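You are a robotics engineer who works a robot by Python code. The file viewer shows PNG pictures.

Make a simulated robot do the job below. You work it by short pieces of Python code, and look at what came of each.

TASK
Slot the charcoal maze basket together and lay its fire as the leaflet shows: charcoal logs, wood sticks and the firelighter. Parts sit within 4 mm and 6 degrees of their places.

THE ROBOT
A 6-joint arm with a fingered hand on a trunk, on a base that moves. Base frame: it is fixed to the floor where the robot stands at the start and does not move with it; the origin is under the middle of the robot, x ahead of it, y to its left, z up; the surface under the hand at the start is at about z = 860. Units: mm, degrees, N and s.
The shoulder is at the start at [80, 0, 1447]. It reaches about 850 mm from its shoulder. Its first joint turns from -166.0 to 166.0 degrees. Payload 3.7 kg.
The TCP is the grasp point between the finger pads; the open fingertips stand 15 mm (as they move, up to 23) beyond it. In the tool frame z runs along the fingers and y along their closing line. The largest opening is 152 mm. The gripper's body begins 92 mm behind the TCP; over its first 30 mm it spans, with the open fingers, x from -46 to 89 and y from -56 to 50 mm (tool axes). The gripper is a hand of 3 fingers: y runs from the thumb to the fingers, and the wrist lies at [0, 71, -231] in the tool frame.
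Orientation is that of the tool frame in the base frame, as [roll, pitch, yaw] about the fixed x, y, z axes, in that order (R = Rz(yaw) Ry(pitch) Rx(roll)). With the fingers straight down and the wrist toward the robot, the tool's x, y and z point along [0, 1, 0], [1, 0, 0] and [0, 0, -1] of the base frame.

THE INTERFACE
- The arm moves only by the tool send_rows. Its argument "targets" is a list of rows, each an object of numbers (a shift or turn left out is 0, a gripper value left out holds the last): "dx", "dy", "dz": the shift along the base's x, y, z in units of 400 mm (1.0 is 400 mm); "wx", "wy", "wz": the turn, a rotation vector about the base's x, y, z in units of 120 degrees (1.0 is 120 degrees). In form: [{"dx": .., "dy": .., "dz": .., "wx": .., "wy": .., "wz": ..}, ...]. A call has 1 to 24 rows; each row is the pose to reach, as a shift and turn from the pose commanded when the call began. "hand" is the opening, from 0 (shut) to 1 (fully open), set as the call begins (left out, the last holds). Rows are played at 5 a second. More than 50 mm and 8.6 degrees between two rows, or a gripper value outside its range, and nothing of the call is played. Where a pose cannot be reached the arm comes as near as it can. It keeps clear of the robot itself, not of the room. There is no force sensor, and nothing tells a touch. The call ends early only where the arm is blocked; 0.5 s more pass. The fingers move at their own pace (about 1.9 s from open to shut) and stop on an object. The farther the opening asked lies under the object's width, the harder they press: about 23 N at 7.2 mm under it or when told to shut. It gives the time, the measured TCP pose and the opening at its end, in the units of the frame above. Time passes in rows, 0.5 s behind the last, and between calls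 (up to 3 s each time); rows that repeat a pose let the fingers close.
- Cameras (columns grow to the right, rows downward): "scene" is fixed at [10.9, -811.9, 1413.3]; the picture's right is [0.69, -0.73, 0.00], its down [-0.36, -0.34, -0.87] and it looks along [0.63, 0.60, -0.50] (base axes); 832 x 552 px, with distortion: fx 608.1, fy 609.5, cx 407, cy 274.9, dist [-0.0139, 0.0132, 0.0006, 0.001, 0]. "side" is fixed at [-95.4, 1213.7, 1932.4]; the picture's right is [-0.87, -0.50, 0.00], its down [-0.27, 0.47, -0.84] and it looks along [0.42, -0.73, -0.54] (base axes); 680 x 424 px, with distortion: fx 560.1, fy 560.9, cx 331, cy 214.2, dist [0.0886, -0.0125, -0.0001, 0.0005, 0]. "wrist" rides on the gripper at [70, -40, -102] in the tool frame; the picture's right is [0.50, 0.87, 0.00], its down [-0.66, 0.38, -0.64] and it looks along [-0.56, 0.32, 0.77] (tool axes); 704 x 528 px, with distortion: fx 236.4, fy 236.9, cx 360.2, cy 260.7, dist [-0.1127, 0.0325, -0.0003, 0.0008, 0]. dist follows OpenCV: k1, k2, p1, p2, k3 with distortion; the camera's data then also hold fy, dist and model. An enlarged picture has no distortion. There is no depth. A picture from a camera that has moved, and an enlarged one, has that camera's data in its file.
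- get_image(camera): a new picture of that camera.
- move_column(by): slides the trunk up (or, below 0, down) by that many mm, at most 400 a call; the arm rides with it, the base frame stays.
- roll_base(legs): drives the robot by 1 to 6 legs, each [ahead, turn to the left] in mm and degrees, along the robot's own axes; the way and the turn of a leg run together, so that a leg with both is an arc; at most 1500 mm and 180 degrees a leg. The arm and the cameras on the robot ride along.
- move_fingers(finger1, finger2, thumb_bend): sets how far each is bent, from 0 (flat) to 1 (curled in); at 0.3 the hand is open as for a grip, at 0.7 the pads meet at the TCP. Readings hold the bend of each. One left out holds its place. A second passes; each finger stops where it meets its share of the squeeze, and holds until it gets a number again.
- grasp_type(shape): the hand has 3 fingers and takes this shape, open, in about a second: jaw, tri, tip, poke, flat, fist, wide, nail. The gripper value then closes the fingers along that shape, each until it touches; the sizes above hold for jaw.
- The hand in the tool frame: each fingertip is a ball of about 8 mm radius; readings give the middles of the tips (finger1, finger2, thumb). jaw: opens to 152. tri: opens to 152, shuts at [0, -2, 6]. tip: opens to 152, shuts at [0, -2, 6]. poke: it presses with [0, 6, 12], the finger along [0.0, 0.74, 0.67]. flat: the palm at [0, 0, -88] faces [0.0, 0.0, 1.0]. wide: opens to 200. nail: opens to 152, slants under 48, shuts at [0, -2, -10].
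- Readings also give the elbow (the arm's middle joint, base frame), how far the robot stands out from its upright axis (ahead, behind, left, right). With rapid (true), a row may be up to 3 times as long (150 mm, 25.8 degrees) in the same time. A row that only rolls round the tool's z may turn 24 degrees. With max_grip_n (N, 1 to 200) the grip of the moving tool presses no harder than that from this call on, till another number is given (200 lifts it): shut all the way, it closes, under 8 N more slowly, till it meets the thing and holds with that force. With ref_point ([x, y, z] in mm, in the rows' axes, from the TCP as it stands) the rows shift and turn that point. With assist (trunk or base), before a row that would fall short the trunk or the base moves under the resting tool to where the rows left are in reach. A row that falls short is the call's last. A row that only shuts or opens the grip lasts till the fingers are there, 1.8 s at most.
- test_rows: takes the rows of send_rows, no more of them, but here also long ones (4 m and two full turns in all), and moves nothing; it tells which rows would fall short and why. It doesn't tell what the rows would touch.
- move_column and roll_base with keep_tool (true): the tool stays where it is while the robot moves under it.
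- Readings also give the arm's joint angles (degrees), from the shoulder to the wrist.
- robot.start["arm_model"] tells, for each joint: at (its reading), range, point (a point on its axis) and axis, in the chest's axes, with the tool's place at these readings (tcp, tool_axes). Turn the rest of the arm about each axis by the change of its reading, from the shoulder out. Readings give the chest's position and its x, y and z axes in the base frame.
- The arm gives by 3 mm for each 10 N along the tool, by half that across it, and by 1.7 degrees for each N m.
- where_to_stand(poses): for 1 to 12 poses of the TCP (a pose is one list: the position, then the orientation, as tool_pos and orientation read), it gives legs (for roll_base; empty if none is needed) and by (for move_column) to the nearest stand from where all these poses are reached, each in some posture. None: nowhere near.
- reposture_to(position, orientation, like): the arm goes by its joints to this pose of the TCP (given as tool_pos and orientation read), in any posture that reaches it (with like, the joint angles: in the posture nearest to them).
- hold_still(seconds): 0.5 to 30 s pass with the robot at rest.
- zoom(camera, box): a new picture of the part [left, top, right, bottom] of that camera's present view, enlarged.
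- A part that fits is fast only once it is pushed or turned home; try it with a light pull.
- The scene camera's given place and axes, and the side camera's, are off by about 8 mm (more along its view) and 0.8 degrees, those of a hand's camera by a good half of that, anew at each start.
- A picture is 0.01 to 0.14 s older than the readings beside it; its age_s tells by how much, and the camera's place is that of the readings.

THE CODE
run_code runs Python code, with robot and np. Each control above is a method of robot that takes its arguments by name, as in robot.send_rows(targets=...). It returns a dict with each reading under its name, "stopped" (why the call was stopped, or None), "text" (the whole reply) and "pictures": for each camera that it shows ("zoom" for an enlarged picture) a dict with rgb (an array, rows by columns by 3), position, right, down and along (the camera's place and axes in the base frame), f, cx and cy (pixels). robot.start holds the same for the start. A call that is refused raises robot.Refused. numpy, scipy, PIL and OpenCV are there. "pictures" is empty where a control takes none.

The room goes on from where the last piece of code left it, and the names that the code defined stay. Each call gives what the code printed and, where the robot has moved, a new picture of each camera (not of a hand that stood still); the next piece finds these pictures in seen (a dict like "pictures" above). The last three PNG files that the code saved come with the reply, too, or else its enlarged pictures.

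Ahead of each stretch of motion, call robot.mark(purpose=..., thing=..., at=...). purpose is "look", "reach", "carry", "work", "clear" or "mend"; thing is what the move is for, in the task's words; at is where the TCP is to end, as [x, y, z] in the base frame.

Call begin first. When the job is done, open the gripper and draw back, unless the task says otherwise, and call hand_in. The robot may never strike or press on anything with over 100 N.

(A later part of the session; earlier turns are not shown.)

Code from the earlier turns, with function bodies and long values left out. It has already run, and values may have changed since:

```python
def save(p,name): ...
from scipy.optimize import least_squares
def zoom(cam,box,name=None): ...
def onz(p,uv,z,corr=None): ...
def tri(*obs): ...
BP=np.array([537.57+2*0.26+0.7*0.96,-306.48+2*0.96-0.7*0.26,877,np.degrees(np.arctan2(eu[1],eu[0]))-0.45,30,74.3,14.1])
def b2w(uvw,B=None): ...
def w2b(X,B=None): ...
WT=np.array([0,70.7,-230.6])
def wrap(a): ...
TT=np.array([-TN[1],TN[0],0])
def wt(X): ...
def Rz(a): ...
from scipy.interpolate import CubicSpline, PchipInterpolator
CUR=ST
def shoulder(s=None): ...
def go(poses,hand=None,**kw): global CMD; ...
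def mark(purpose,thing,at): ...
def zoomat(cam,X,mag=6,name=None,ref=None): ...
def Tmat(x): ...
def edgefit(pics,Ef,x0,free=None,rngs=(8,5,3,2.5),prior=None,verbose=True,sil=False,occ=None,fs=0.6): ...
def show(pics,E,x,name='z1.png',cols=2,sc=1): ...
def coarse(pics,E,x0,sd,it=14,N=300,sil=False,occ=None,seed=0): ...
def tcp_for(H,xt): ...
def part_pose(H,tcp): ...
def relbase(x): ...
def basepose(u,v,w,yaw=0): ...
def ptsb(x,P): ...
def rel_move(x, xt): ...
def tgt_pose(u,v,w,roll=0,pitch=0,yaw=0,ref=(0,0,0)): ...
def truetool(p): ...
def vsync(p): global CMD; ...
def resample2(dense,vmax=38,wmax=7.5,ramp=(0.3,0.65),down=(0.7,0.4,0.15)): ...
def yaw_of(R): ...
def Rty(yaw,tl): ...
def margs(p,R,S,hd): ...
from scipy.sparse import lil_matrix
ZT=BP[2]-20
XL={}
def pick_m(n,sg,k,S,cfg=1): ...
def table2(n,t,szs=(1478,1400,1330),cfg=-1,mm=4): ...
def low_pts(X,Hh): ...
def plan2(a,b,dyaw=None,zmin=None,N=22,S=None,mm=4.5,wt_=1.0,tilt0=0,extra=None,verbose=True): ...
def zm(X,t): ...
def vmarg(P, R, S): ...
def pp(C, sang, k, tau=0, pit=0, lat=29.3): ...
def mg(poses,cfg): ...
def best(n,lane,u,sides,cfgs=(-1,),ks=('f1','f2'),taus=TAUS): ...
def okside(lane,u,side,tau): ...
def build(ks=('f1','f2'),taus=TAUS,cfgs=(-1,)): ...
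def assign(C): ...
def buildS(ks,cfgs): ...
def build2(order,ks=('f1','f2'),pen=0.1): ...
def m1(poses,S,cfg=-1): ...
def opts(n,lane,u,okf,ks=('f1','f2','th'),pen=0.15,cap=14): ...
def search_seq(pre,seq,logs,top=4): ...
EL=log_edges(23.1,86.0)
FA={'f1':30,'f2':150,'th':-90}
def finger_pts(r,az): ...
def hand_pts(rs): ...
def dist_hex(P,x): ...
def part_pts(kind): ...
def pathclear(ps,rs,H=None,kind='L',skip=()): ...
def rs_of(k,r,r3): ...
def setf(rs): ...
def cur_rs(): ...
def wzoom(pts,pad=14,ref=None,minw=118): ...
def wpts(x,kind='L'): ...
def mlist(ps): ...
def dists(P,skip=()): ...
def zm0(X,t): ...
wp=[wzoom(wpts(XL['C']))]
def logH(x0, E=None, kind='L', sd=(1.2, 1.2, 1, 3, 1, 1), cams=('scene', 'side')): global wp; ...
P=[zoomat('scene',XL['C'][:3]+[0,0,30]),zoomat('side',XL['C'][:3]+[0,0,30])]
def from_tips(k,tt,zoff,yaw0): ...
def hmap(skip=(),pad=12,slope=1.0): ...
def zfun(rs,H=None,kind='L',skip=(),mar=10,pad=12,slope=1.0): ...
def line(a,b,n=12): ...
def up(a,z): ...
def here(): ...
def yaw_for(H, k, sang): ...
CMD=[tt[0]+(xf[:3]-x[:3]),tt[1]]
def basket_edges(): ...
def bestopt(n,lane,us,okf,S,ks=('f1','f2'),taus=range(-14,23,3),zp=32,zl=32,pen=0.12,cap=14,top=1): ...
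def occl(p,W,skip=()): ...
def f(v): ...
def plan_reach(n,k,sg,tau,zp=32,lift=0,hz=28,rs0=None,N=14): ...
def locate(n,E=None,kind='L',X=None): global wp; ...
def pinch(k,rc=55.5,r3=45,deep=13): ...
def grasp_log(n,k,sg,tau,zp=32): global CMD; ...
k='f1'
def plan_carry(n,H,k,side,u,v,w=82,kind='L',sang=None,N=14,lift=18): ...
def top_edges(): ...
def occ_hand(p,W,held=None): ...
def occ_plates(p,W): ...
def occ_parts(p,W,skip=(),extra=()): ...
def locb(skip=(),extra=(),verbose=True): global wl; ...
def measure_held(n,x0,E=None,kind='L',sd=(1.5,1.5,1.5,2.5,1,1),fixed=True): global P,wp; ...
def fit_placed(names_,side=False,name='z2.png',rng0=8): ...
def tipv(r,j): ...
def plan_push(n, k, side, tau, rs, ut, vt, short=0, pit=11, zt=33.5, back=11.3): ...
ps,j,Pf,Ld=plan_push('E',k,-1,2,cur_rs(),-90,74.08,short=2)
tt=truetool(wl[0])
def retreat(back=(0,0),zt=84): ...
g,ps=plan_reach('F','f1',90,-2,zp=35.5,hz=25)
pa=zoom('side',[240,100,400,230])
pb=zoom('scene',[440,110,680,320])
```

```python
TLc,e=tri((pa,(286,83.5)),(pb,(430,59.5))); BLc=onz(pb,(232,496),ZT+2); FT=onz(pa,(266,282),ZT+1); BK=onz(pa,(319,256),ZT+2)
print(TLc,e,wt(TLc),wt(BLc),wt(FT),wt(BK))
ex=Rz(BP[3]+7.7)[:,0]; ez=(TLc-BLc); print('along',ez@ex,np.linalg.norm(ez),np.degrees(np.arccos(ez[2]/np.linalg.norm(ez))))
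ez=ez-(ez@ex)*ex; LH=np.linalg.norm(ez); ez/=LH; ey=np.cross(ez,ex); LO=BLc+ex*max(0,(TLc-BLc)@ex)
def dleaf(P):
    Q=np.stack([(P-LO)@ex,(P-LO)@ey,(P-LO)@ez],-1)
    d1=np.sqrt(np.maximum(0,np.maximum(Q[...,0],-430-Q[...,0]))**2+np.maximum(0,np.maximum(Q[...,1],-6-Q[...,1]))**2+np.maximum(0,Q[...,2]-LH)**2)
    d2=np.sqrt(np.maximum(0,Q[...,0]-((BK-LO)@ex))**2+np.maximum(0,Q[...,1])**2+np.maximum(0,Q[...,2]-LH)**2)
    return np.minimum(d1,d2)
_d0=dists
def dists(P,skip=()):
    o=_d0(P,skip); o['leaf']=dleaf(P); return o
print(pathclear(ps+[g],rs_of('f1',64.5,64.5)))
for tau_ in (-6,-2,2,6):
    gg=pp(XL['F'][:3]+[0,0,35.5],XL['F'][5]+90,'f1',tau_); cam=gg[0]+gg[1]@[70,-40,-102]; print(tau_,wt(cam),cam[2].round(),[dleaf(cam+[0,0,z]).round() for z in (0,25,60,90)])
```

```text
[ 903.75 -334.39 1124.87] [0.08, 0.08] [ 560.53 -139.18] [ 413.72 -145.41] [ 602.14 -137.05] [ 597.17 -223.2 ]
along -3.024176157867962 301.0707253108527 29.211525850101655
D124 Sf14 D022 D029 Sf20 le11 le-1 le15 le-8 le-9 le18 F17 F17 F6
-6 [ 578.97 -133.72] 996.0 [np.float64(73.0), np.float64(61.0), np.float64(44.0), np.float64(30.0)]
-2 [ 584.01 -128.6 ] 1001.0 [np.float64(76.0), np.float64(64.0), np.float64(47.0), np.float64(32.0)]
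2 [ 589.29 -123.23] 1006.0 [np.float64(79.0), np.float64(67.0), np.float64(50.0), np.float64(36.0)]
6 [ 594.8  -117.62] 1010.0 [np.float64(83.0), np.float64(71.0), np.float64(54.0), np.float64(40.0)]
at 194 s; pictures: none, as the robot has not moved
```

```python
def leafx(rs,H=None,kind='L',want=26):
    P,Rr=hand_pts(rs); P=np.r_[P,[[0,71,-231.],[0,35,-170]]]; Rr=np.r_[Rr,55,48]
    if H is not None: Q=part_pts(kind)[::5]; P=np.r_[P,Q@H[0].T+H[1]]; Rr=np.r_[Rr,np.zeros(len(Q))]
    def f(X,t):
        d=(dleaf(P@Rty(X[5],X[3:5]).T+X[:3])-Rr).min(); return np.logaddexp(0,(want-d)/2)*2*0.5
    return f
def plan2(a,b,dyaw=None,zmin=None,N=22,S=None,mm=4.5,wt_=1.0,bow=(0,0,0),extra=None,verbose=True):
    hd=shoulder()[1]; S=shoulder()[0] if S is None else S
    ya,ta=yaw_of(a[1]); yb,tb=yaw_of(b[1])
    if dyaw is None:
        az=lambda p:np.degrees(np.arctan2(p[1]-S[1],p[0]-S[0]))
        ra=(ya-az(a[0]+a[1]@WT)+90)%360-90; rb=(yb-az(b[0]+b[1]@WT)+90)%360-90
        dyaw=rb-ra+wrap(az(b[0]+b[1]@WT)-az(a[0]+a[1]@WT))
    dyaw=wrap(yb-ya-dyaw)+dyaw
    t=np.linspace(0,1,N+1); A=np.r_[a[0],ta,ya]; B=np.r_[b[0],tb,ya+dyaw]
    X0=A+t[:,None]*(B-A); T0=X0[:,3:5].copy(); X0[:,:3]+=np.sin(np.pi*t)[:,None]*np.array(bow)
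    if zmin:
        for i in range(1,N): X0[i,2]=max(X0[i,2],zmin(X0[i],t[i]))
    sc=np.array([1/45,1/45,1/45,1/8,1/8,1/8.])
    def full(v): return np.r_[A[None],v.reshape(-1,6),B[None]]
    sp_=lambda y,k:np.logaddexp(0,y/k)*k
    def res(v):
        X=full(v); r=[]
        for i in range(1,N):
            m,q=margs(X[i,:3],Rty(X[i,5],X[i,3:5]),S,hd); zm=zmin(X[i],t[i]) if zmin else 0
            r.append(np.r_[sp_(mm-m,0.7)*1.5,sp_(zm-X[i,2],1.5)*0.6,(X[i,3:5]-T0[i])*0.06*wt_,(X[i+1]-2*X[i]+X[i-1])*sc*6,(X[i+1]-X[i-1])*sc*0.5,extra(X[i],t[i]) if extra else 0])
        return np.concatenate(r)
    nr=22; sp=lil_matrix((nr*(N-1),6*(N-1)))
    for i in range(N-1): sp[nr*i:nr*i+nr,max(0,6*(i-1)):min(6*(N-1),6*(i+2))]=1
    from scipy.optimize._numdiff import approx_derivative, group_columns
    spc=sp.tocsc(); gr=group_columns(spc)
    jac=lambda v:approx_derivative(res,v,method='2-point',abs_step=1e-4,sparsity=(spc,gr)).toarray()
    s=least_squares(res,X0[1:-1].ravel(),jac=jac,x_scale=np.tile(1/sc,N-1),max_nfev=150,ftol=1e-5)
    X=full(s.x); f=CubicSpline(t,X,axis=0); D=[(v[:3],Rty(v[5],v[3:5])) for v in f(np.linspace(0,1,6*N))]
    if verbose: print('plan dyaw %.0f max tilt %.1f min margin %.1f len %.0f nfev %d cost %.1f'%(dyaw,np.linalg.norm(X[:,3:5],axis=1).max(),min(margs(p,R,S,hd)[0].min() for p,R in D),np.linalg.norm(np.diff(X[:,:3],axis=0),axis=1).sum(),s.nfev,s.cost))
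    return D
def dense_clear(ps,rs,H=None,kind='L',skip=()):
    Dn=[q for a_,b_ in zip([here()]+ps[:-1],ps) for q in line(a_,b_,5)[1:]]; w=pathclear(Dn,rs,H,kind,skip).split()
    import re
    val=lambda s:int(s[2:]) if s[:2] in ('D0','D1','Sf','Sn','Em','Ep','le','ta','ba','ra','FL') else int(s[1:])
    return [min(w[4*i:4*i+4],key=val) for i in range(len(ps))]
def plan_reach(n,k,sg,tau,zp=32,hz=28,N=16,bow=(0,0,0),g=None,ro=64.5):
    g=g or pp(XL[n][:3]+[0,0,zp],XL[n][5]+sg,k,tau); hov=up(g,hz); a=here(); rs=rs_of(k,ro,ro)
    D=plan2(a,hov,zmin=zfun(rs,mar=12),N=N,extra=leafx(rs),bow=bow); ps=resample2(D); ml=mlist(ps+[g]); pc=' '.join(dense_clear(ps+[g],rs)); print(len(ps),ml); print(pc); return g,ps,('-' not in pc and min(ml)>=2)
def plan_carry(n,H,k,side,u,v,w=82,kind='L',sang=None,N=16,lift=18,bow=(0,0,0)):
    yw=yaw_for(H,k,BP[3]-90*side if sang is None else sang); rs=cur_rs(); b=tcp_for(H,tgt_pose(u,v,w,yaw=yw)); a=here()
    D=line(a,up(a,lift))[:-1]+plan2(up(a,lift),b,zmin=zfun(rs,H,kind,skip=(n,)),N=N,extra=leafx(rs,H,kind),bow=bow); ps=resample2(D,ramp=(0.15,0.4,0.75))
    pc=' '.join(dense_clear(ps,rs,H,kind,skip=(n,))); ml=mlist(ps); print(yw,len(ps),ml); print(pc); return yw,b,ps,('-' not in pc and min(ml)>=2)
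g,ps,ok=plan_reach('F','f1',90,1,zp=35.5,hz=25,bow=70*TT); print([wt(p[0]).round().tolist() for p in ps[::2]])
```

```text
plan dyaw 50 max tilt 11.2 min margin 11.7 len 400 nfev 8 cost 5.0
14 [18, 19, 21, 24, 25, 27, 30, 32, 31, 27, 21, 16, 12, 11, 12]
D122 Sf17 Sf13 Sf21 D026 Sf20 Ep14 Ep15 Ep40 le30 F21 F16 F15 F15 F6
[[246.0, -149.0], [293.0, -113.0], [350.0, -70.0], [410.0, -32.0], [473.0, -4.0], [537.0, -15.0], [562.0, -44.0]]
at 194 s; pictures: none, as the robot has not moved
```

```python
def pinch(k,rc=55.5,r3=45,deep=13):
    rs=rs_of(k,rc-deep,r3)
    if k!='th': rs['th']=rc-3.5
    setf(rs)
assert ok
mark('reach','charcoal log',g[0]); go(ps,hand=(64.5-8)/76)
k='f1'; x,H=grasp_log('F',k,90,1,zp=35.3)
```

```text
t 197.0 stopped None pos [ 930.9 -249.6  926.2] err [ 3.32 -3.29 -0.9 ] rot err [-0.39  0.64 -0.29] w 108.5 tips [[55.2, 32.3, 5.8], [-56.2, 32.4, 5.1], [-0.4, -64.0, 5.6]] q [-11.0, 33.6, 0.0, 52.0, -14.2, -48.6, -159.6] chest [333.3, -86.2, 1476.9]
fit [ 953.83 -231.27  860.76    0.01    0.05  123.52] sd [0.06 0.1  0.13 0.09 0.1  0.08] [('wr', 162, 126, 0.11)]
seen-known [ 1.9  -1.06  0.67  0.01  0.05  0.04] true-CMD [ 2.95  0.25 -1.24]
t 198.3 stopped None pos [ 926.9 -247.3  903.7] err [-1.28 -1.36  1.82] rot err [-0.03  0.24  0.07] w 108.5 tips [[55.2, 32.3, 5.8], [-56.2, 32.4, 5.1], [-0.4, -64.0, 5.6]] q [-10.8, 33.5, 0.0, 47.4, -14.5, -43.5, -158.7] chest [332.8, -86.5, 1476.9]
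t 199.1 stopped None pos [ 927.4 -247.3  903.7] err [-0.78 -1.36  1.82] rot err [-0.03  0.24  0.27] w 75.5 tips [[40.9, 22.8, 6.0], [-46.8, 27.1, 6.1], [0.3, -58.7, 5.7]] q [-10.9, 33.5, 0.0, 47.4, -14.5, -43.5, -158.7] chest [333.2, -86.5, 1476.9]
[0.5, 0.46, 0.45] [46.8, 54.1, 58.7]
fit [ 951.94 -231.74  859.7     0.17    0.19  123.94] sd [0.13 0.15 0.15 0.22 0.14 0.09] [('wr', 169, 119, 0.18)]
tips in log [[0.9, 74.6, 39.3], [48.2, 0.6, 38.1], [-49.7, -1.2, 38.2]] moved [ 0.01 -1.53 -0.39  0.17  0.19  0.42]
at 199 s; pictures: scene, wrist, side, z2.png, z1.png
```

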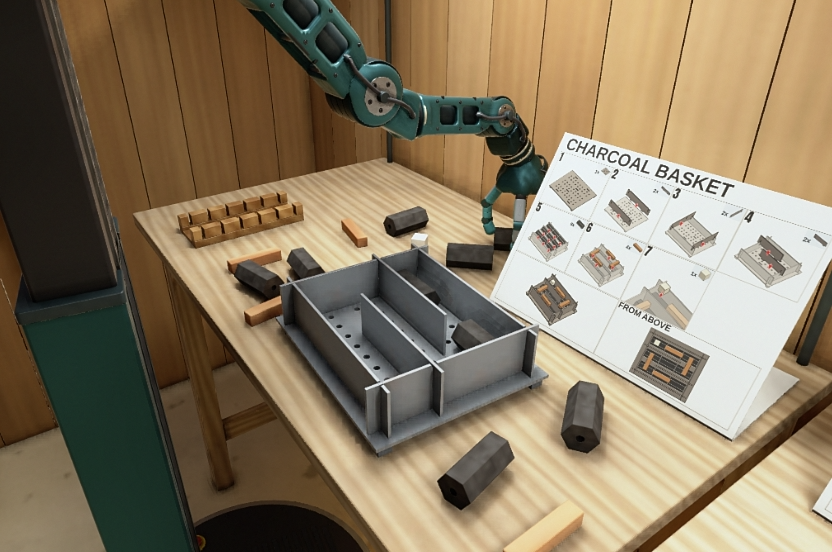

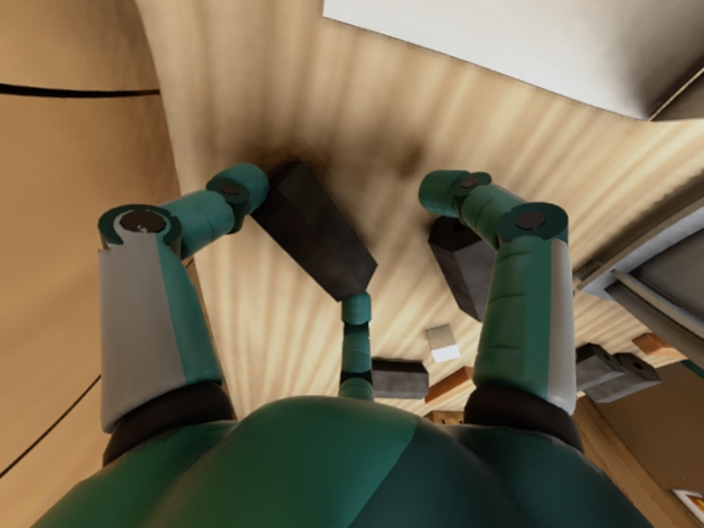

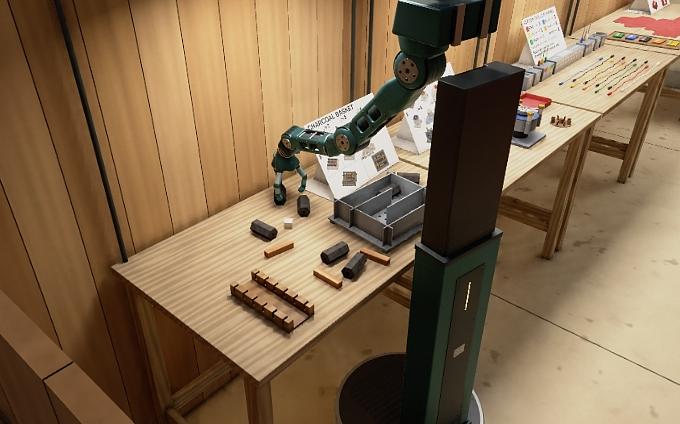

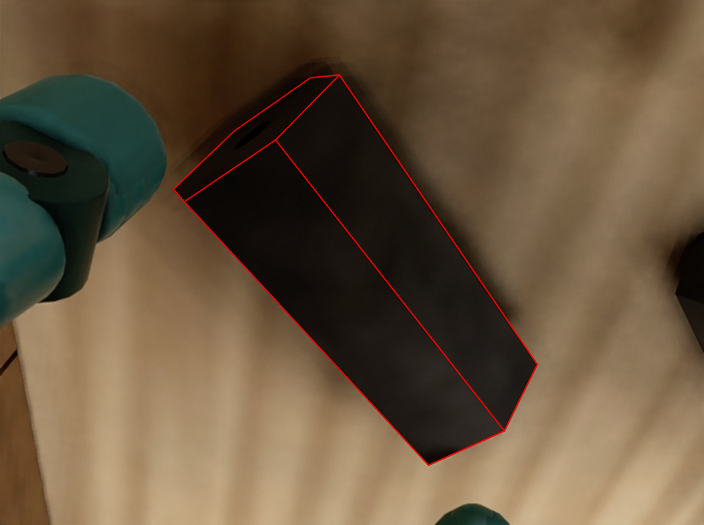

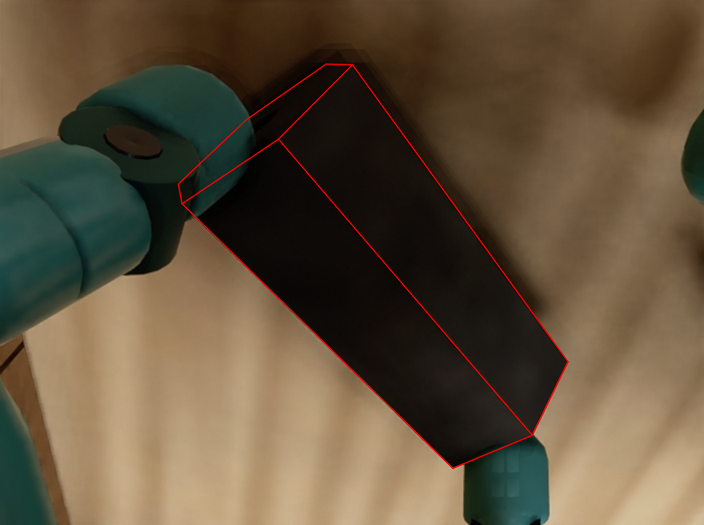

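```python
CMD=list(truetool(wp[0]))
yw,b,ps,ok=plan_carry('F',H,k,-1,0.4,74.3,bow=70*TT)
print(pathclear([up(b,-z) for z in range(0,71,10)],cur_rs(),H,skip=('F',)),mlist([up(b,-70)]))
assert ok
mark('carry','charcoal log',b[0]); go(ps)
x,H=measure_held('F',tgt_pose(0.4,74.3,82,yaw=yw))
```

```text
plan dyaw -50 max tilt 2.3 min margin 11.9 len 407 nfev 13 cost 5.1
0 15 [12, 12, 19, 26, 29, 31, 30, 26, 24, 23, 20, 17, 16, 16, 15]
ta0 ta8 ta20 G22 G25 G20 G32 Ep33 Ep29 Ep14 Sf14 Sf14 Sf14 Sf16 Sf23
Sf25 Sf18 Sf14 Sf11 C3 C2 C2 E1 [16]
t 202.5 stopped None pos [ 589.7 -316.4 1006.1] err [-0.44 -0.01 -0.52] rot err [0.01 0.01 0.29] w 75.2 tips [[40.9, 22.8, 6.0], [-46.8, 27.1, 6.1], [0.3, -58.7, 5.7]] q [15.5, -10.8, 0.0, 131.1, -23.4, -87.8, -148.3] chest [332.9, -86.4, 1476.5]
fit [ 616.56 -324.16  960.7    -0.37    0.09   74.48] sd [0.17 0.1  0.14 0.31 0.13 0.08] [('wr', 168, 108, 0.24)]
rel [ 1.64 74.18 80.61 -0.37  0.09  0.57] dc [ 1.  -0.   0.6  0.1 -0.  -0.1] true-CMD [ 0.14  1.67 -1.54] tips in part [[1.6, 74.5, 39.5], [48.7, 0.4, 38.1], [-49.2, -1.1, 38.1]]
at 202 s; pictures: scene, wrist, side, z1.png
```

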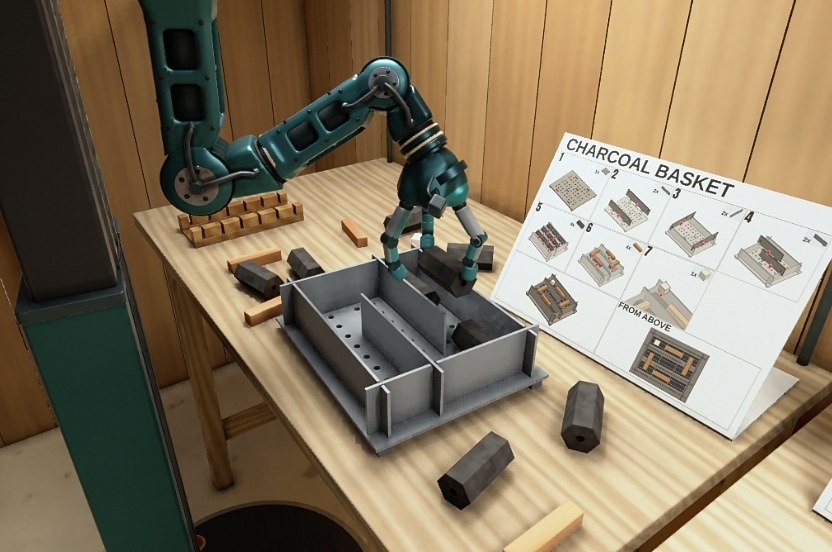

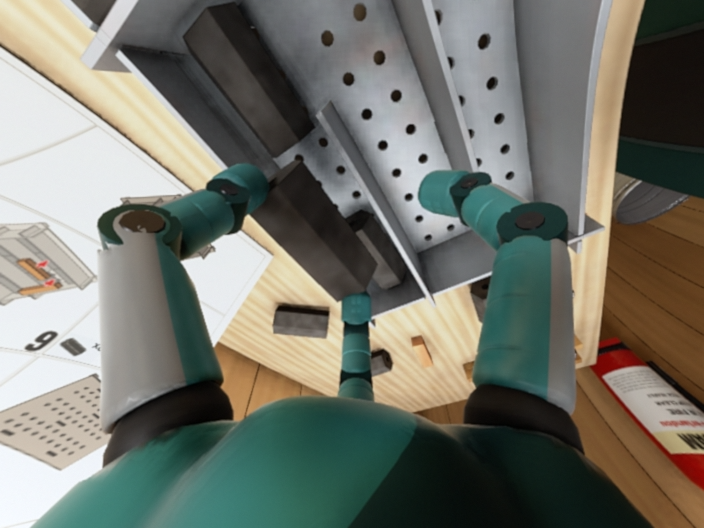

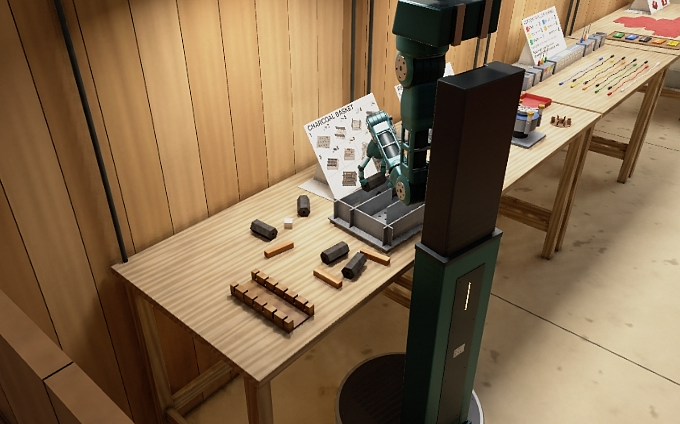

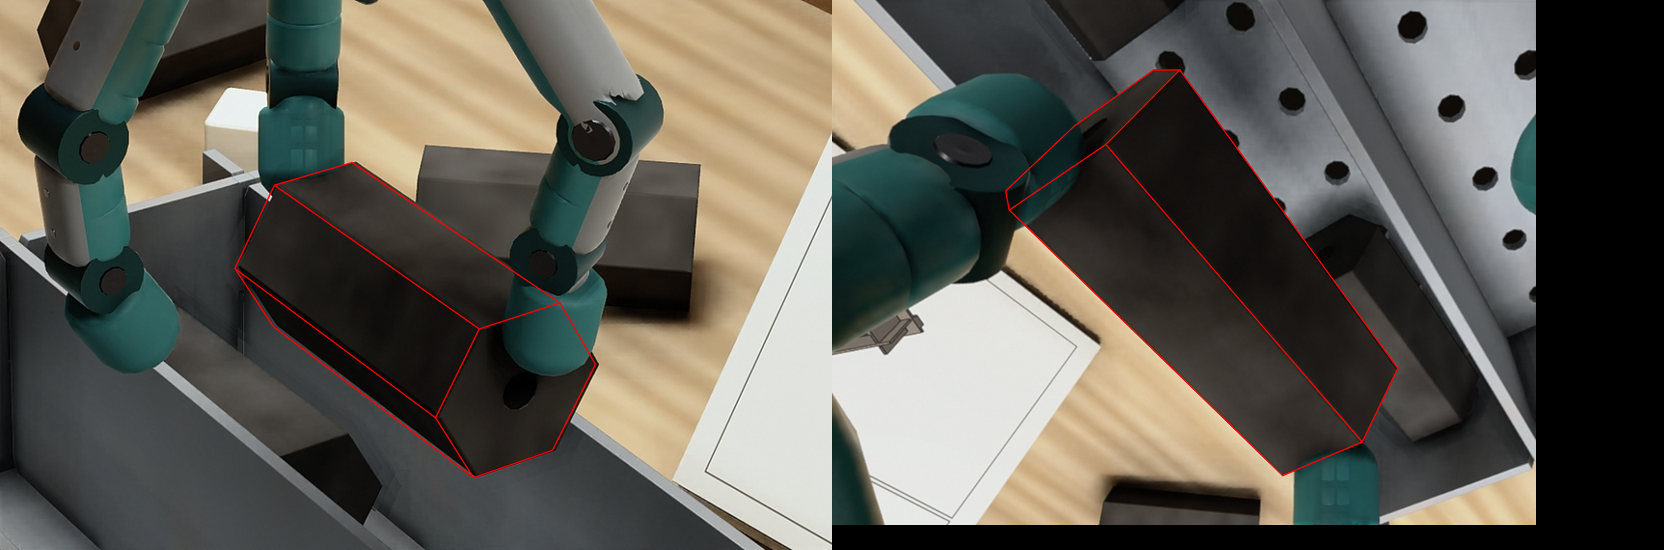

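```python
def measure_held(n,x0,E=None,kind='L',sd=(1.5,1.5,1.5,2.5,1,1),fixed=True):
    global wp,P
    E=E or EL; dc=locb(skip=(n,),extra=[(x0,kind)],verbose=False); wp=[wzoom(wpts(x0,kind))]; wp[0]['dc']=dc
    oc=lambda p,W:occ_hand(p,W)|occ_plates(p,W)|occ_parts(p,W,(n,))
    P=[zoomat('scene',x0[:3]+[0,0,25])] if fixed else []
    x=coarse(wp+P,E,x0,sd,it=9,N=150,occ=oc); x=edgefit(wp+P,lambda y:E,x,rngs=(4,3,2.5),occ=oc,prior=lambda y:(y-x0)/np.array([4,4,2,3,1.5,3])); tt=truetool(wp[0]); Rp,tp=Tmat(x); H=(tt[1].T@Rp,(tp-tt[0])@tt[1])
    print('rel',relbase(x),'centre',ptsb(x,[(0,0,{'L':20,'S':11,'F':14}[kind])])[0],'dc',dc.round(1),'true-CMD',tt[0]-CMD[0],'tips in part',(((np.array(CUR['fingertips'])@tt[1].T+tt[0])-tp)@Rp).round(1).tolist()); show(P+wp,E,x,'z1.png'); return x,H
x,H=measure_held('F',x)
mark('carry','charcoal log',tcp_for(H,tgt_pose(0.4,74.3,12,yaw=yw))[0])
go([rel_move(x,tgt_pose(0.4,74.3,w,yaw=yw)) for w in (74,60,49,45)])
x,H=measure_held('F',tgt_pose(0.4,74.3,45,yaw=yw))
```

```text
fit [ 616.97 -324.47  961.41   -1.95   -0.75   74.78] sd [0.12 0.1  0.1  0.17 0.12 0.09] [('wr', 170, 115, 0.45), ('sc', 175, 85, 0.77)]
rel [ 1.46 74.67 81.33 -1.95 -0.75  0.87] centre [  1.18  73.99 101.31] dc [ 1.  -0.   0.6  0.1 -0.  -0.1] true-CMD [ 0.14  1.67 -1.54] tips in part [[2.8, 73.9, 40.8], [49.4, -0.4, 36.6], [-48.4, -1.4, 38.1]]
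t 203.5 stopped None pos [ 591.3 -316.9  969. ] err [ 0.01 -0.14 -2.21] rot err [-0.01 -0.28  0.25] w 75.2 tips [[40.9, 22.8, 6.0], [-46.8, 27.1, 6.1], [0.3, -58.7, 5.7]] q [13.6, -11.6, 0.0, 123.4, -26.3, -82.1, -143.5] chest [332.8, -86.2, 1476.5]
fit [ 616.75 -325.09  923.67    0.89    0.76   72.95] sd [0.13 0.09 0.09 0.2  0.12 0.08] [('wr', 168, 99, 0.52), ('sc', 175, 62, 0.96)]
rel [ 0.8  74.62 43.59  0.89  0.76 -0.96] centre [ 1.06 74.94 63.59] dc [ 2.  -1.5 -0.  -0.   0.1 -0.1] true-CMD [ 0.01  2.02 -1.78] tips in part [[1.0, 75.0, 40.6], [48.8, 1.4, 38.6], [-49.1, -1.0, 38.8]]
at 204 s; pictures: scene, wrist, side, z1.png
```

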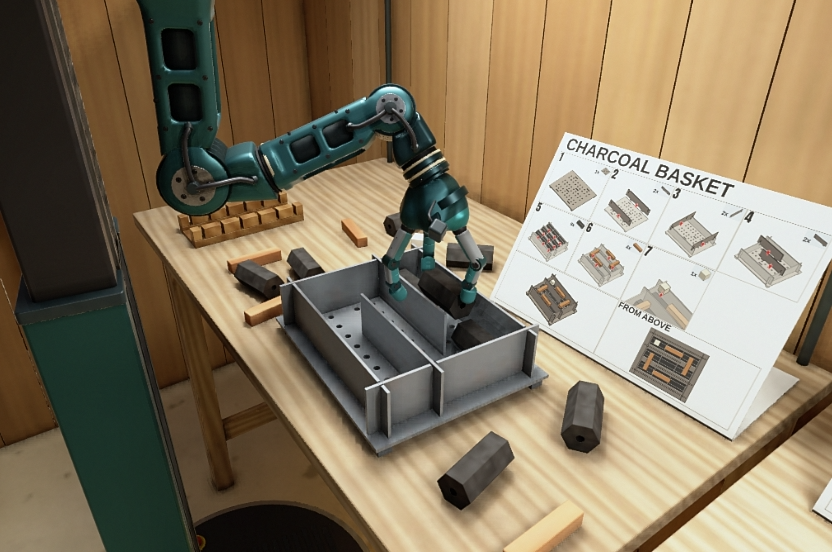

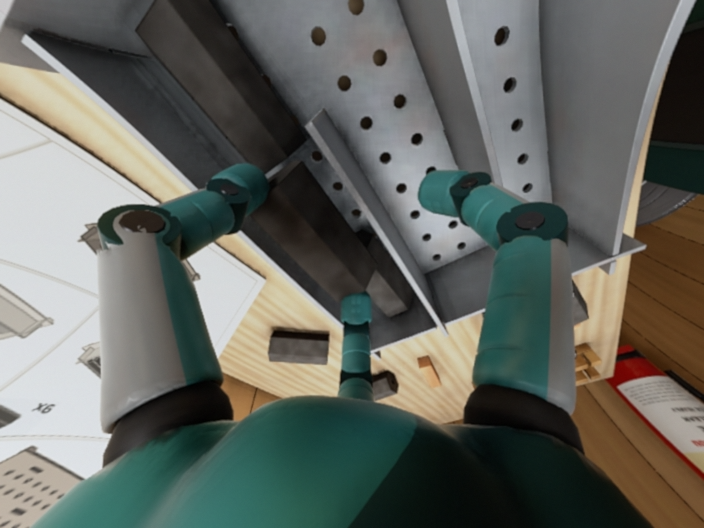

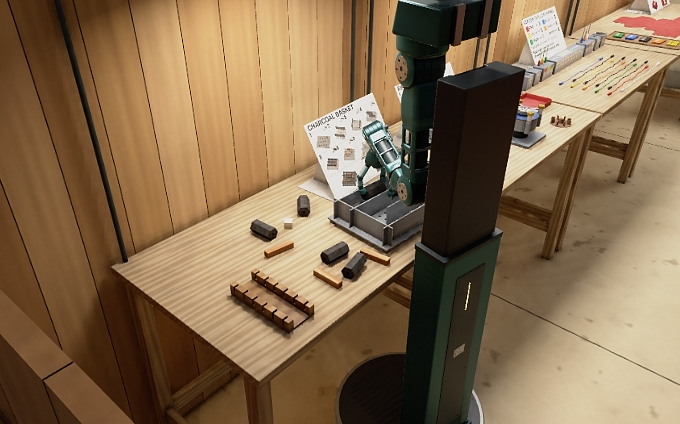

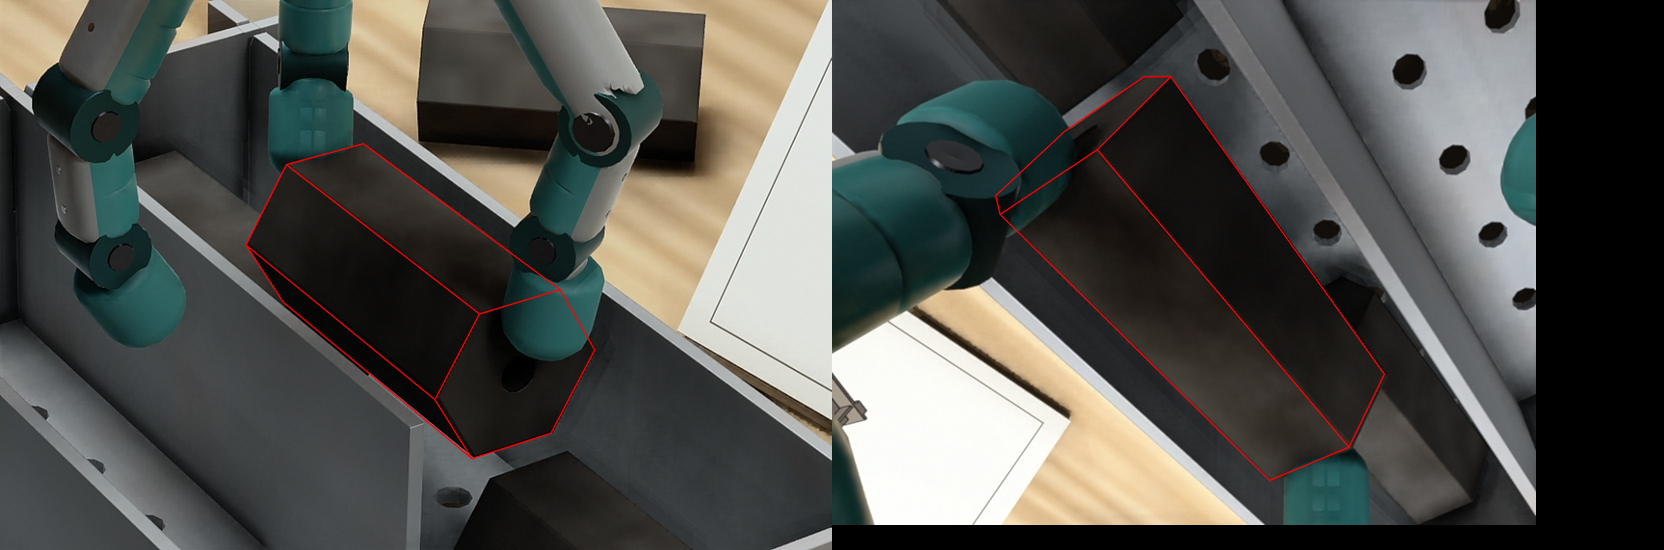

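```python
def measure_held(n,x0,E=None,kind='L',sd=(1.5,1.5,1.5,2.5,1,1),fixed=True,H0=None):
    global wp,P
    E=E or EL; dc=locb(skip=(n,),extra=[(x0,kind)],verbose=False); wp=[wzoom(wpts(x0,kind))]; wp[0]['dc']=dc
    oc=lambda p,W:occ_hand(p,W)|occ_plates(p,W)|occ_parts(p,W,(n,)); tt=truetool(wp[0])
    if H0 is None:
        x=coarse(wp,E,x0,sd,it=9,N=150,occ=oc); x=edgefit(wp,lambda y:E,x,rngs=(4,3,2.5),occ=oc,prior=lambda y:(y-x0)/np.array([4,4,2,3,1.5,3]))
    else:
        x1=part_pose(H0,tt); x=edgefit(wp,lambda y:E,x1,rngs=(4,3,2.5),occ=oc,prior=lambda y:(y-x1)/np.array([.25,.25,.25,.25,.2,.3]))
    Rp,tp=Tmat(x); H=(tt[1].T@Rp,(tp-tt[0])@tt[1]); P=[zoomat('scene',x0[:3]+[0,0,25])] if fixed else []
    if fixed:
        try: xs=edgefit(P,lambda y:E,x,free=[0,1],rngs=(6,4,2.5),occ=oc,verbose=False); print('scene says',(w2b(xs[:3])-w2b(x[:3]))[:2])
        except Exception as e: print('scene n/a')
    print('rel',relbase(x),'centre',ptsb(x,[(0,0,{'L':20,'S':11,'F':14}[kind])])[0],'dc',dc.round(1),'true-CMD',tt[0]-CMD[0],'tips in part',(((np.array(CUR['fingertips'])@tt[1].T+tt[0])-tp)@Rp).round(1).tolist()); show(P+wp,E,x,'z1.png'); return x,H
x,H=measure_held('F',x)
go([rel_move(x,tgt_pose(0.4,74.2,w,yaw=yw)) for w in (41,33,23,15,12)])
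x,H=measure_held('F',tgt_pose(0.4,74.2,12,yaw=yw),H0=H)
```

```text
fit [ 615.58 -324.65  924.1     2.5     0.76   73.44] sd [0.15 0.09 0.19 0.27 0.13 0.08] [('wr', 170, 109, 0.32)]
scene says [-0.63  0.68]
rel [ 0.9  73.37 44.02  2.5   0.76 -0.47] centre [ 1.16 74.24 64.  ] dc [ 2.  -1.5 -0.  -0.   0.1 -0.1] true-CMD [ 0.01  2.02 -1.78] tips in part [[1.6, 74.9, 38.1], [48.7, 0.8, 38.2], [-49.2, -0.8, 38.4]]
t 204.9 stopped None pos [ 587.7 -318.8  937. ] err [-2.06 -1.1  -1.04] rot err [ 0.09  0.   -0.03] w 75.2 tips [[40.9, 22.8, 6.0], [-46.8, 27.1, 6.1], [0.0, -56.4, 5.8]] q [16.3, -14.3, 0.0, 118.3, -24.4, -72.4, -141.5] chest [332.9, -86.3, 1476.5]
fit [ 613.88 -327.79  892.36   -1.33   -0.02   73.6 ] sd [0.45 0.17 0.31 0.35 0.22 0.14] [('wr', 171, 87, 0.08)]
scene says [0.09 0.25]
rel [-2.59 72.61 12.28 -1.33 -0.02 -0.31] centre [-2.6  72.15 32.27] dc [ 0.9 -1.9 -0.1 -0.1  0.1  0.1] true-CMD [-2.7  -0.16 -1.68] tips in part [[1.5, 74.5, 39.9], [48.7, 0.4, 37.9], [-47.0, -0.2, 38.0]]
at 205 s; pictures: scene, wrist, side, z1.png
```

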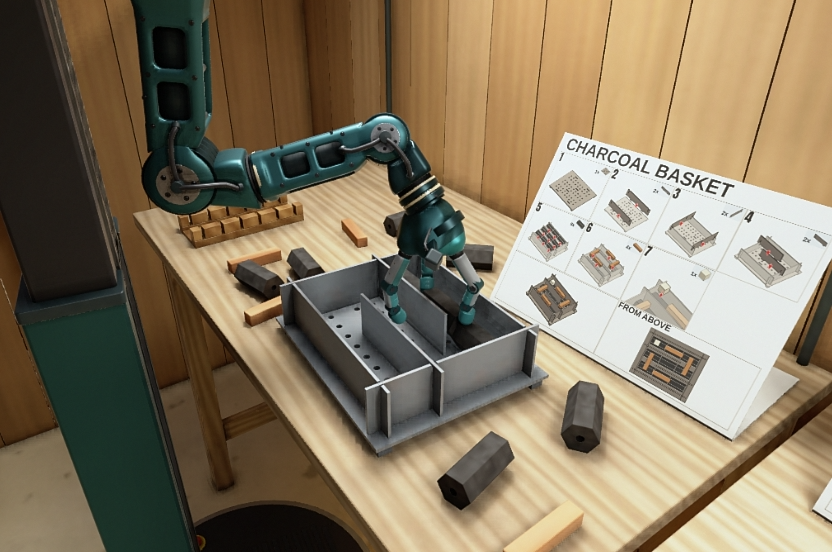

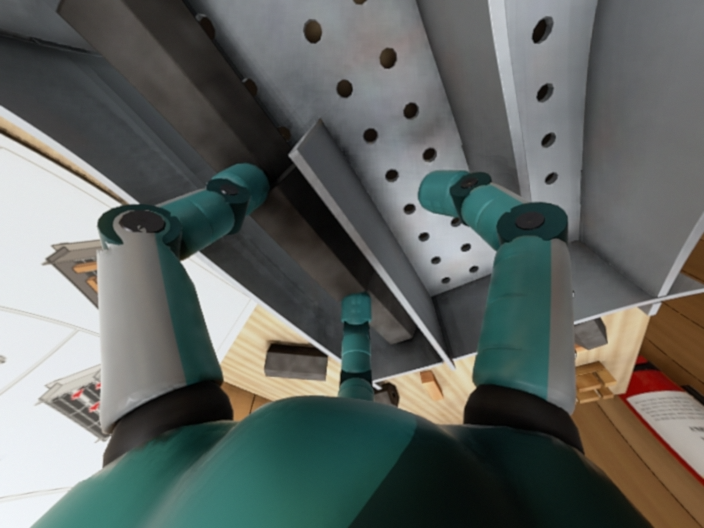

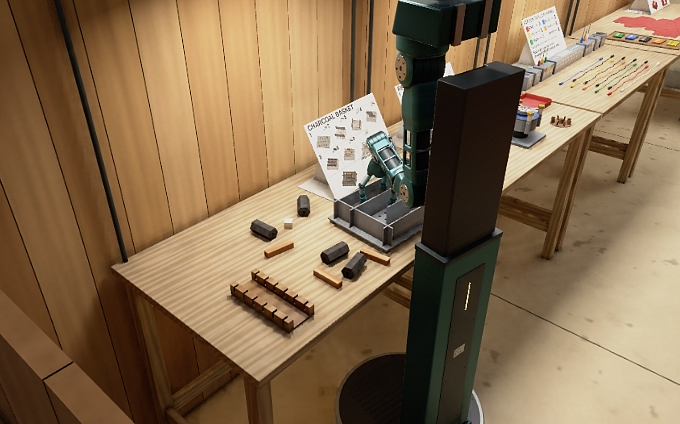

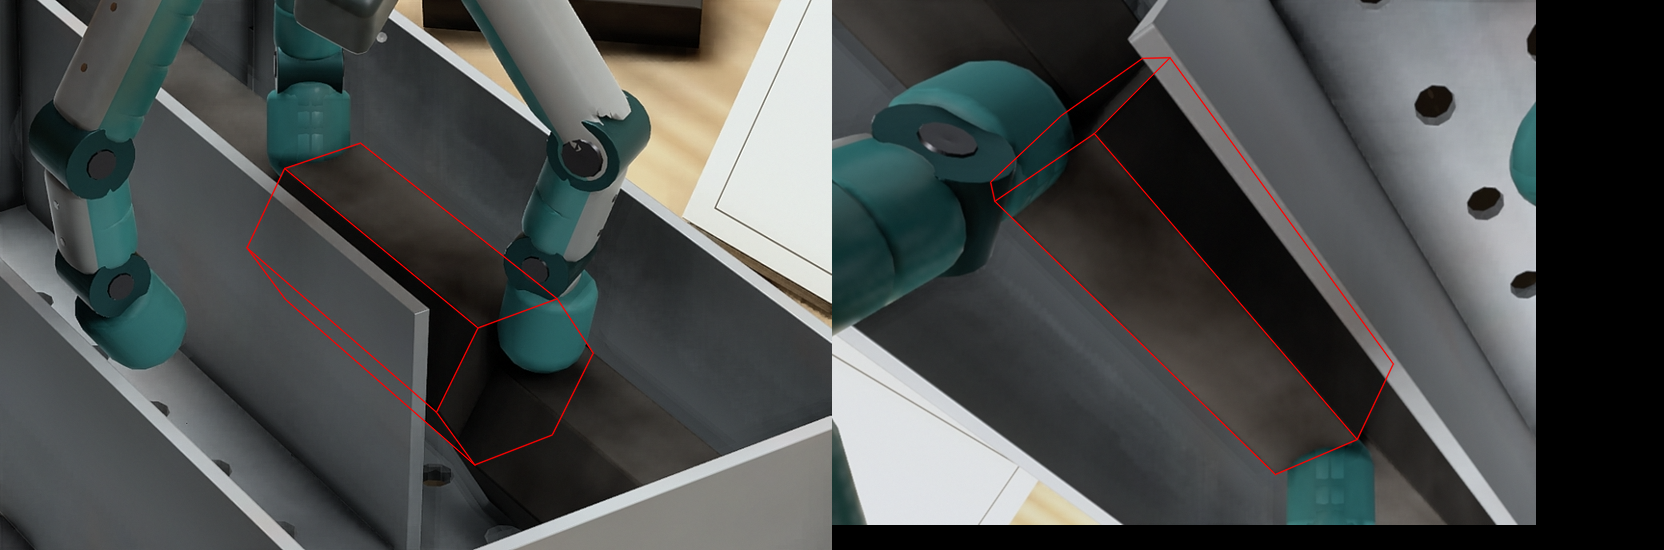

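```python
def nudge(du,dv,dw=0,n=2):
    d=b2w([du,dv,dw])-b2w([0,0,0]); a=here(); go([(a[0]+d*t,a[1]) for t in np.linspace(0,1,n+1)[1:]])
nudge(2.7,1.8,-0.5)
x,H=measure_held('F',tgt_pose(0.2,74.2,12,yaw=yw),H0=H)
```

```text
t 205.6 stopped None pos [ 590.6 -316.7  936.6] err [-1.64 -1.09 -0.94] rot err [-0.   -0.02 -0.02] w 75.2 tips [[40.9, 22.8, 6.0], [-46.8, 27.1, 6.1], [-0.4, -58.5, 6.7]] q [15.4, -14.2, 0.0, 118.2, -25.0, -72.7, -140.5] chest [333.0, -86.3, 1476.5]
fit [ 616.66 -326.19  892.12   -1.4     0.13   73.55] sd [0.17 0.12 0.14 0.16 0.15 0.1 ] [('wr', 169, 92, 0.08)]
scene says [0.17 0.27]
rel [-0.28 74.83 12.04 -1.4   0.13 -0.36] centre [-0.23 74.35 32.03] dc [ 2.4 -1.4 -0.4 -0.1 -0.1 -0. ] true-CMD [-2.44 -0.48 -1.43] tips in part [[1.5, 74.5, 39.9], [48.7, 0.5, 38.0], [-48.6, -1.6, 37.0]]
at 206 s; pictures: scene, wrist, side, z1.png
```

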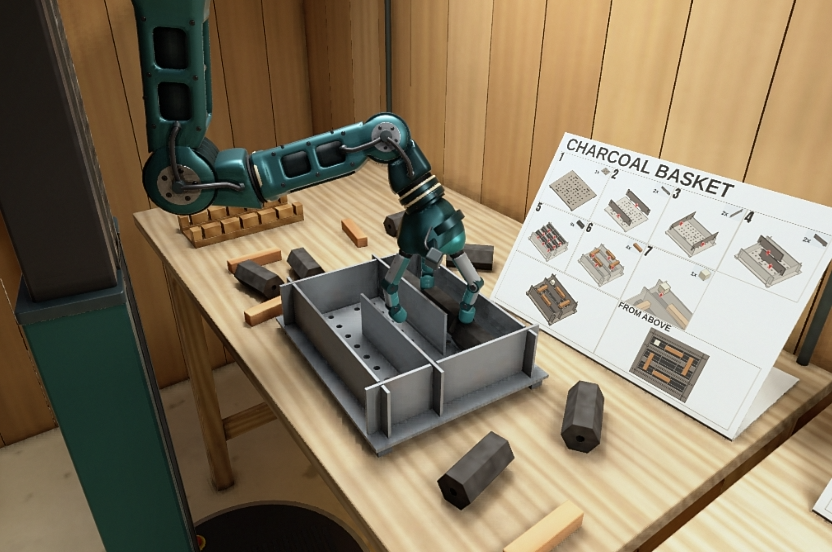

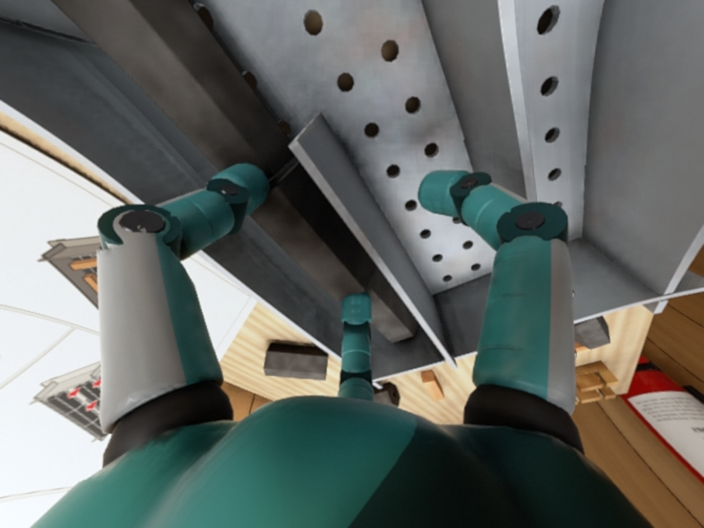

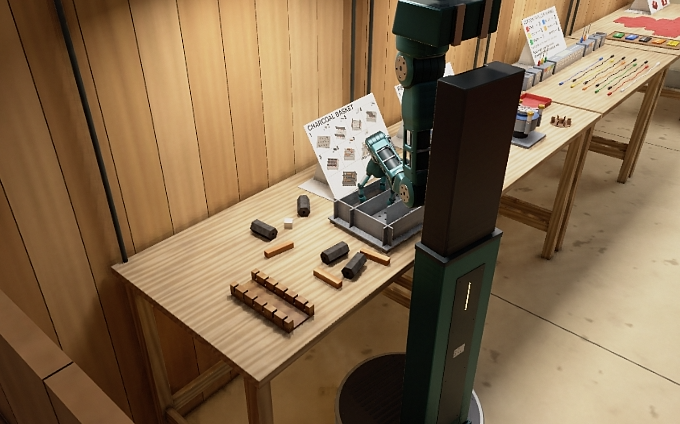

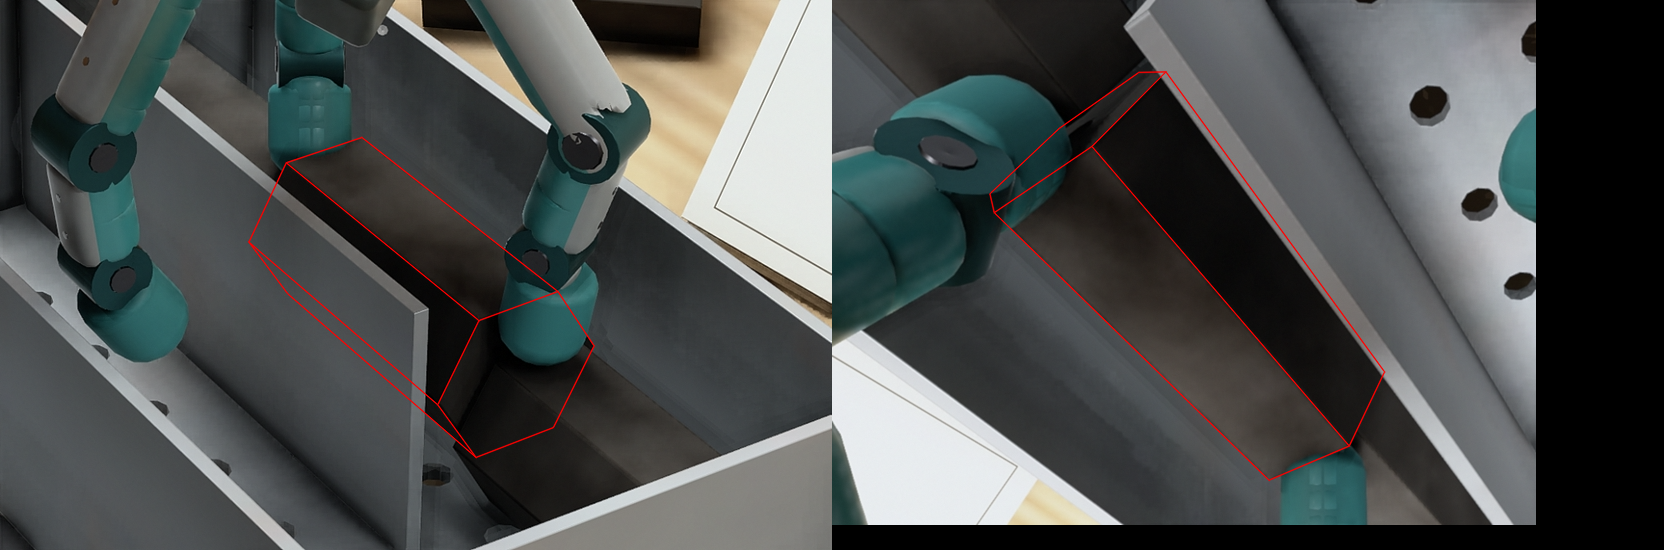

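```python
vsync(wp[0]); XL['F']=basepose(-0.2,74.3,0,yw)
mark('clear','charcoal log',CMD[0]+[0,0,36]); setf({'f2':60,'th':63.5})
ps=retreat(zt=86); go(ps)
fit_placed(['F','E','C'],name='z3.png');
```

```text
t 206.9 stopped None pos [ 590.4 -316.6  936.9] err [ 0.61 -0.51  0.8 ] rot err [0.2  0.03 0.03] w 82.7 tips [[40.9, 22.8, 6.0], [-54.0, 31.0, 5.7], [0.0, -65.9, 6.2]] q [15.4, -14.2, 0.0, 118.3, -24.9, -72.7, -140.6] chest [332.8, -86.2, 1476.5]
[0.5, 0.42, 0.42] [46.8, 62.3, 65.9]
E4 E14 Sf22 Sf25 [15, 16, 16, 16]
t 208.0 stopped None pos [ 591.6 -317.   971.2] err [ 1.81 -0.91 -1.  ] rot err [ 0.   -0.01  0.03] w 82.7 tips [[40.9, 22.8, 6.0], [-54.0, 31.0, 5.7], [0.0, -65.9, 6.2]] q [15.3, -13.0, 0.0, 125.0, -24.1, -79.9, -143.9] chest [332.8, -86.2, 1476.5]
fit [ 617.95 -327.01  880.08    0.      0.     74.96] sd [0.03 0.05 0.07] [('sc', 172, 41, 0.49), ('wr', 143, 108, 0.27)]
F [-0.71 76.3   1.05]
fit [ 594.54 -411.09  880.08    0.      0.     73.77] sd [0.05 0.04 0.12] [('sc', 193, 49, 0.8), ('wr', 136, 73, 0.68)]
E [-87.98  77.11  -0.14]
fit [ 641.55 -238.3   880.08    0.      0.    255.59] sd [0.05 0.09 0.07] [('sc', 158, 21, 0.54), ('wr', 156, 82, 0.28)]
C [  91.06   74.4  -178.32]
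at 208 s; pictures: scene, wrist, side, z3.png
```

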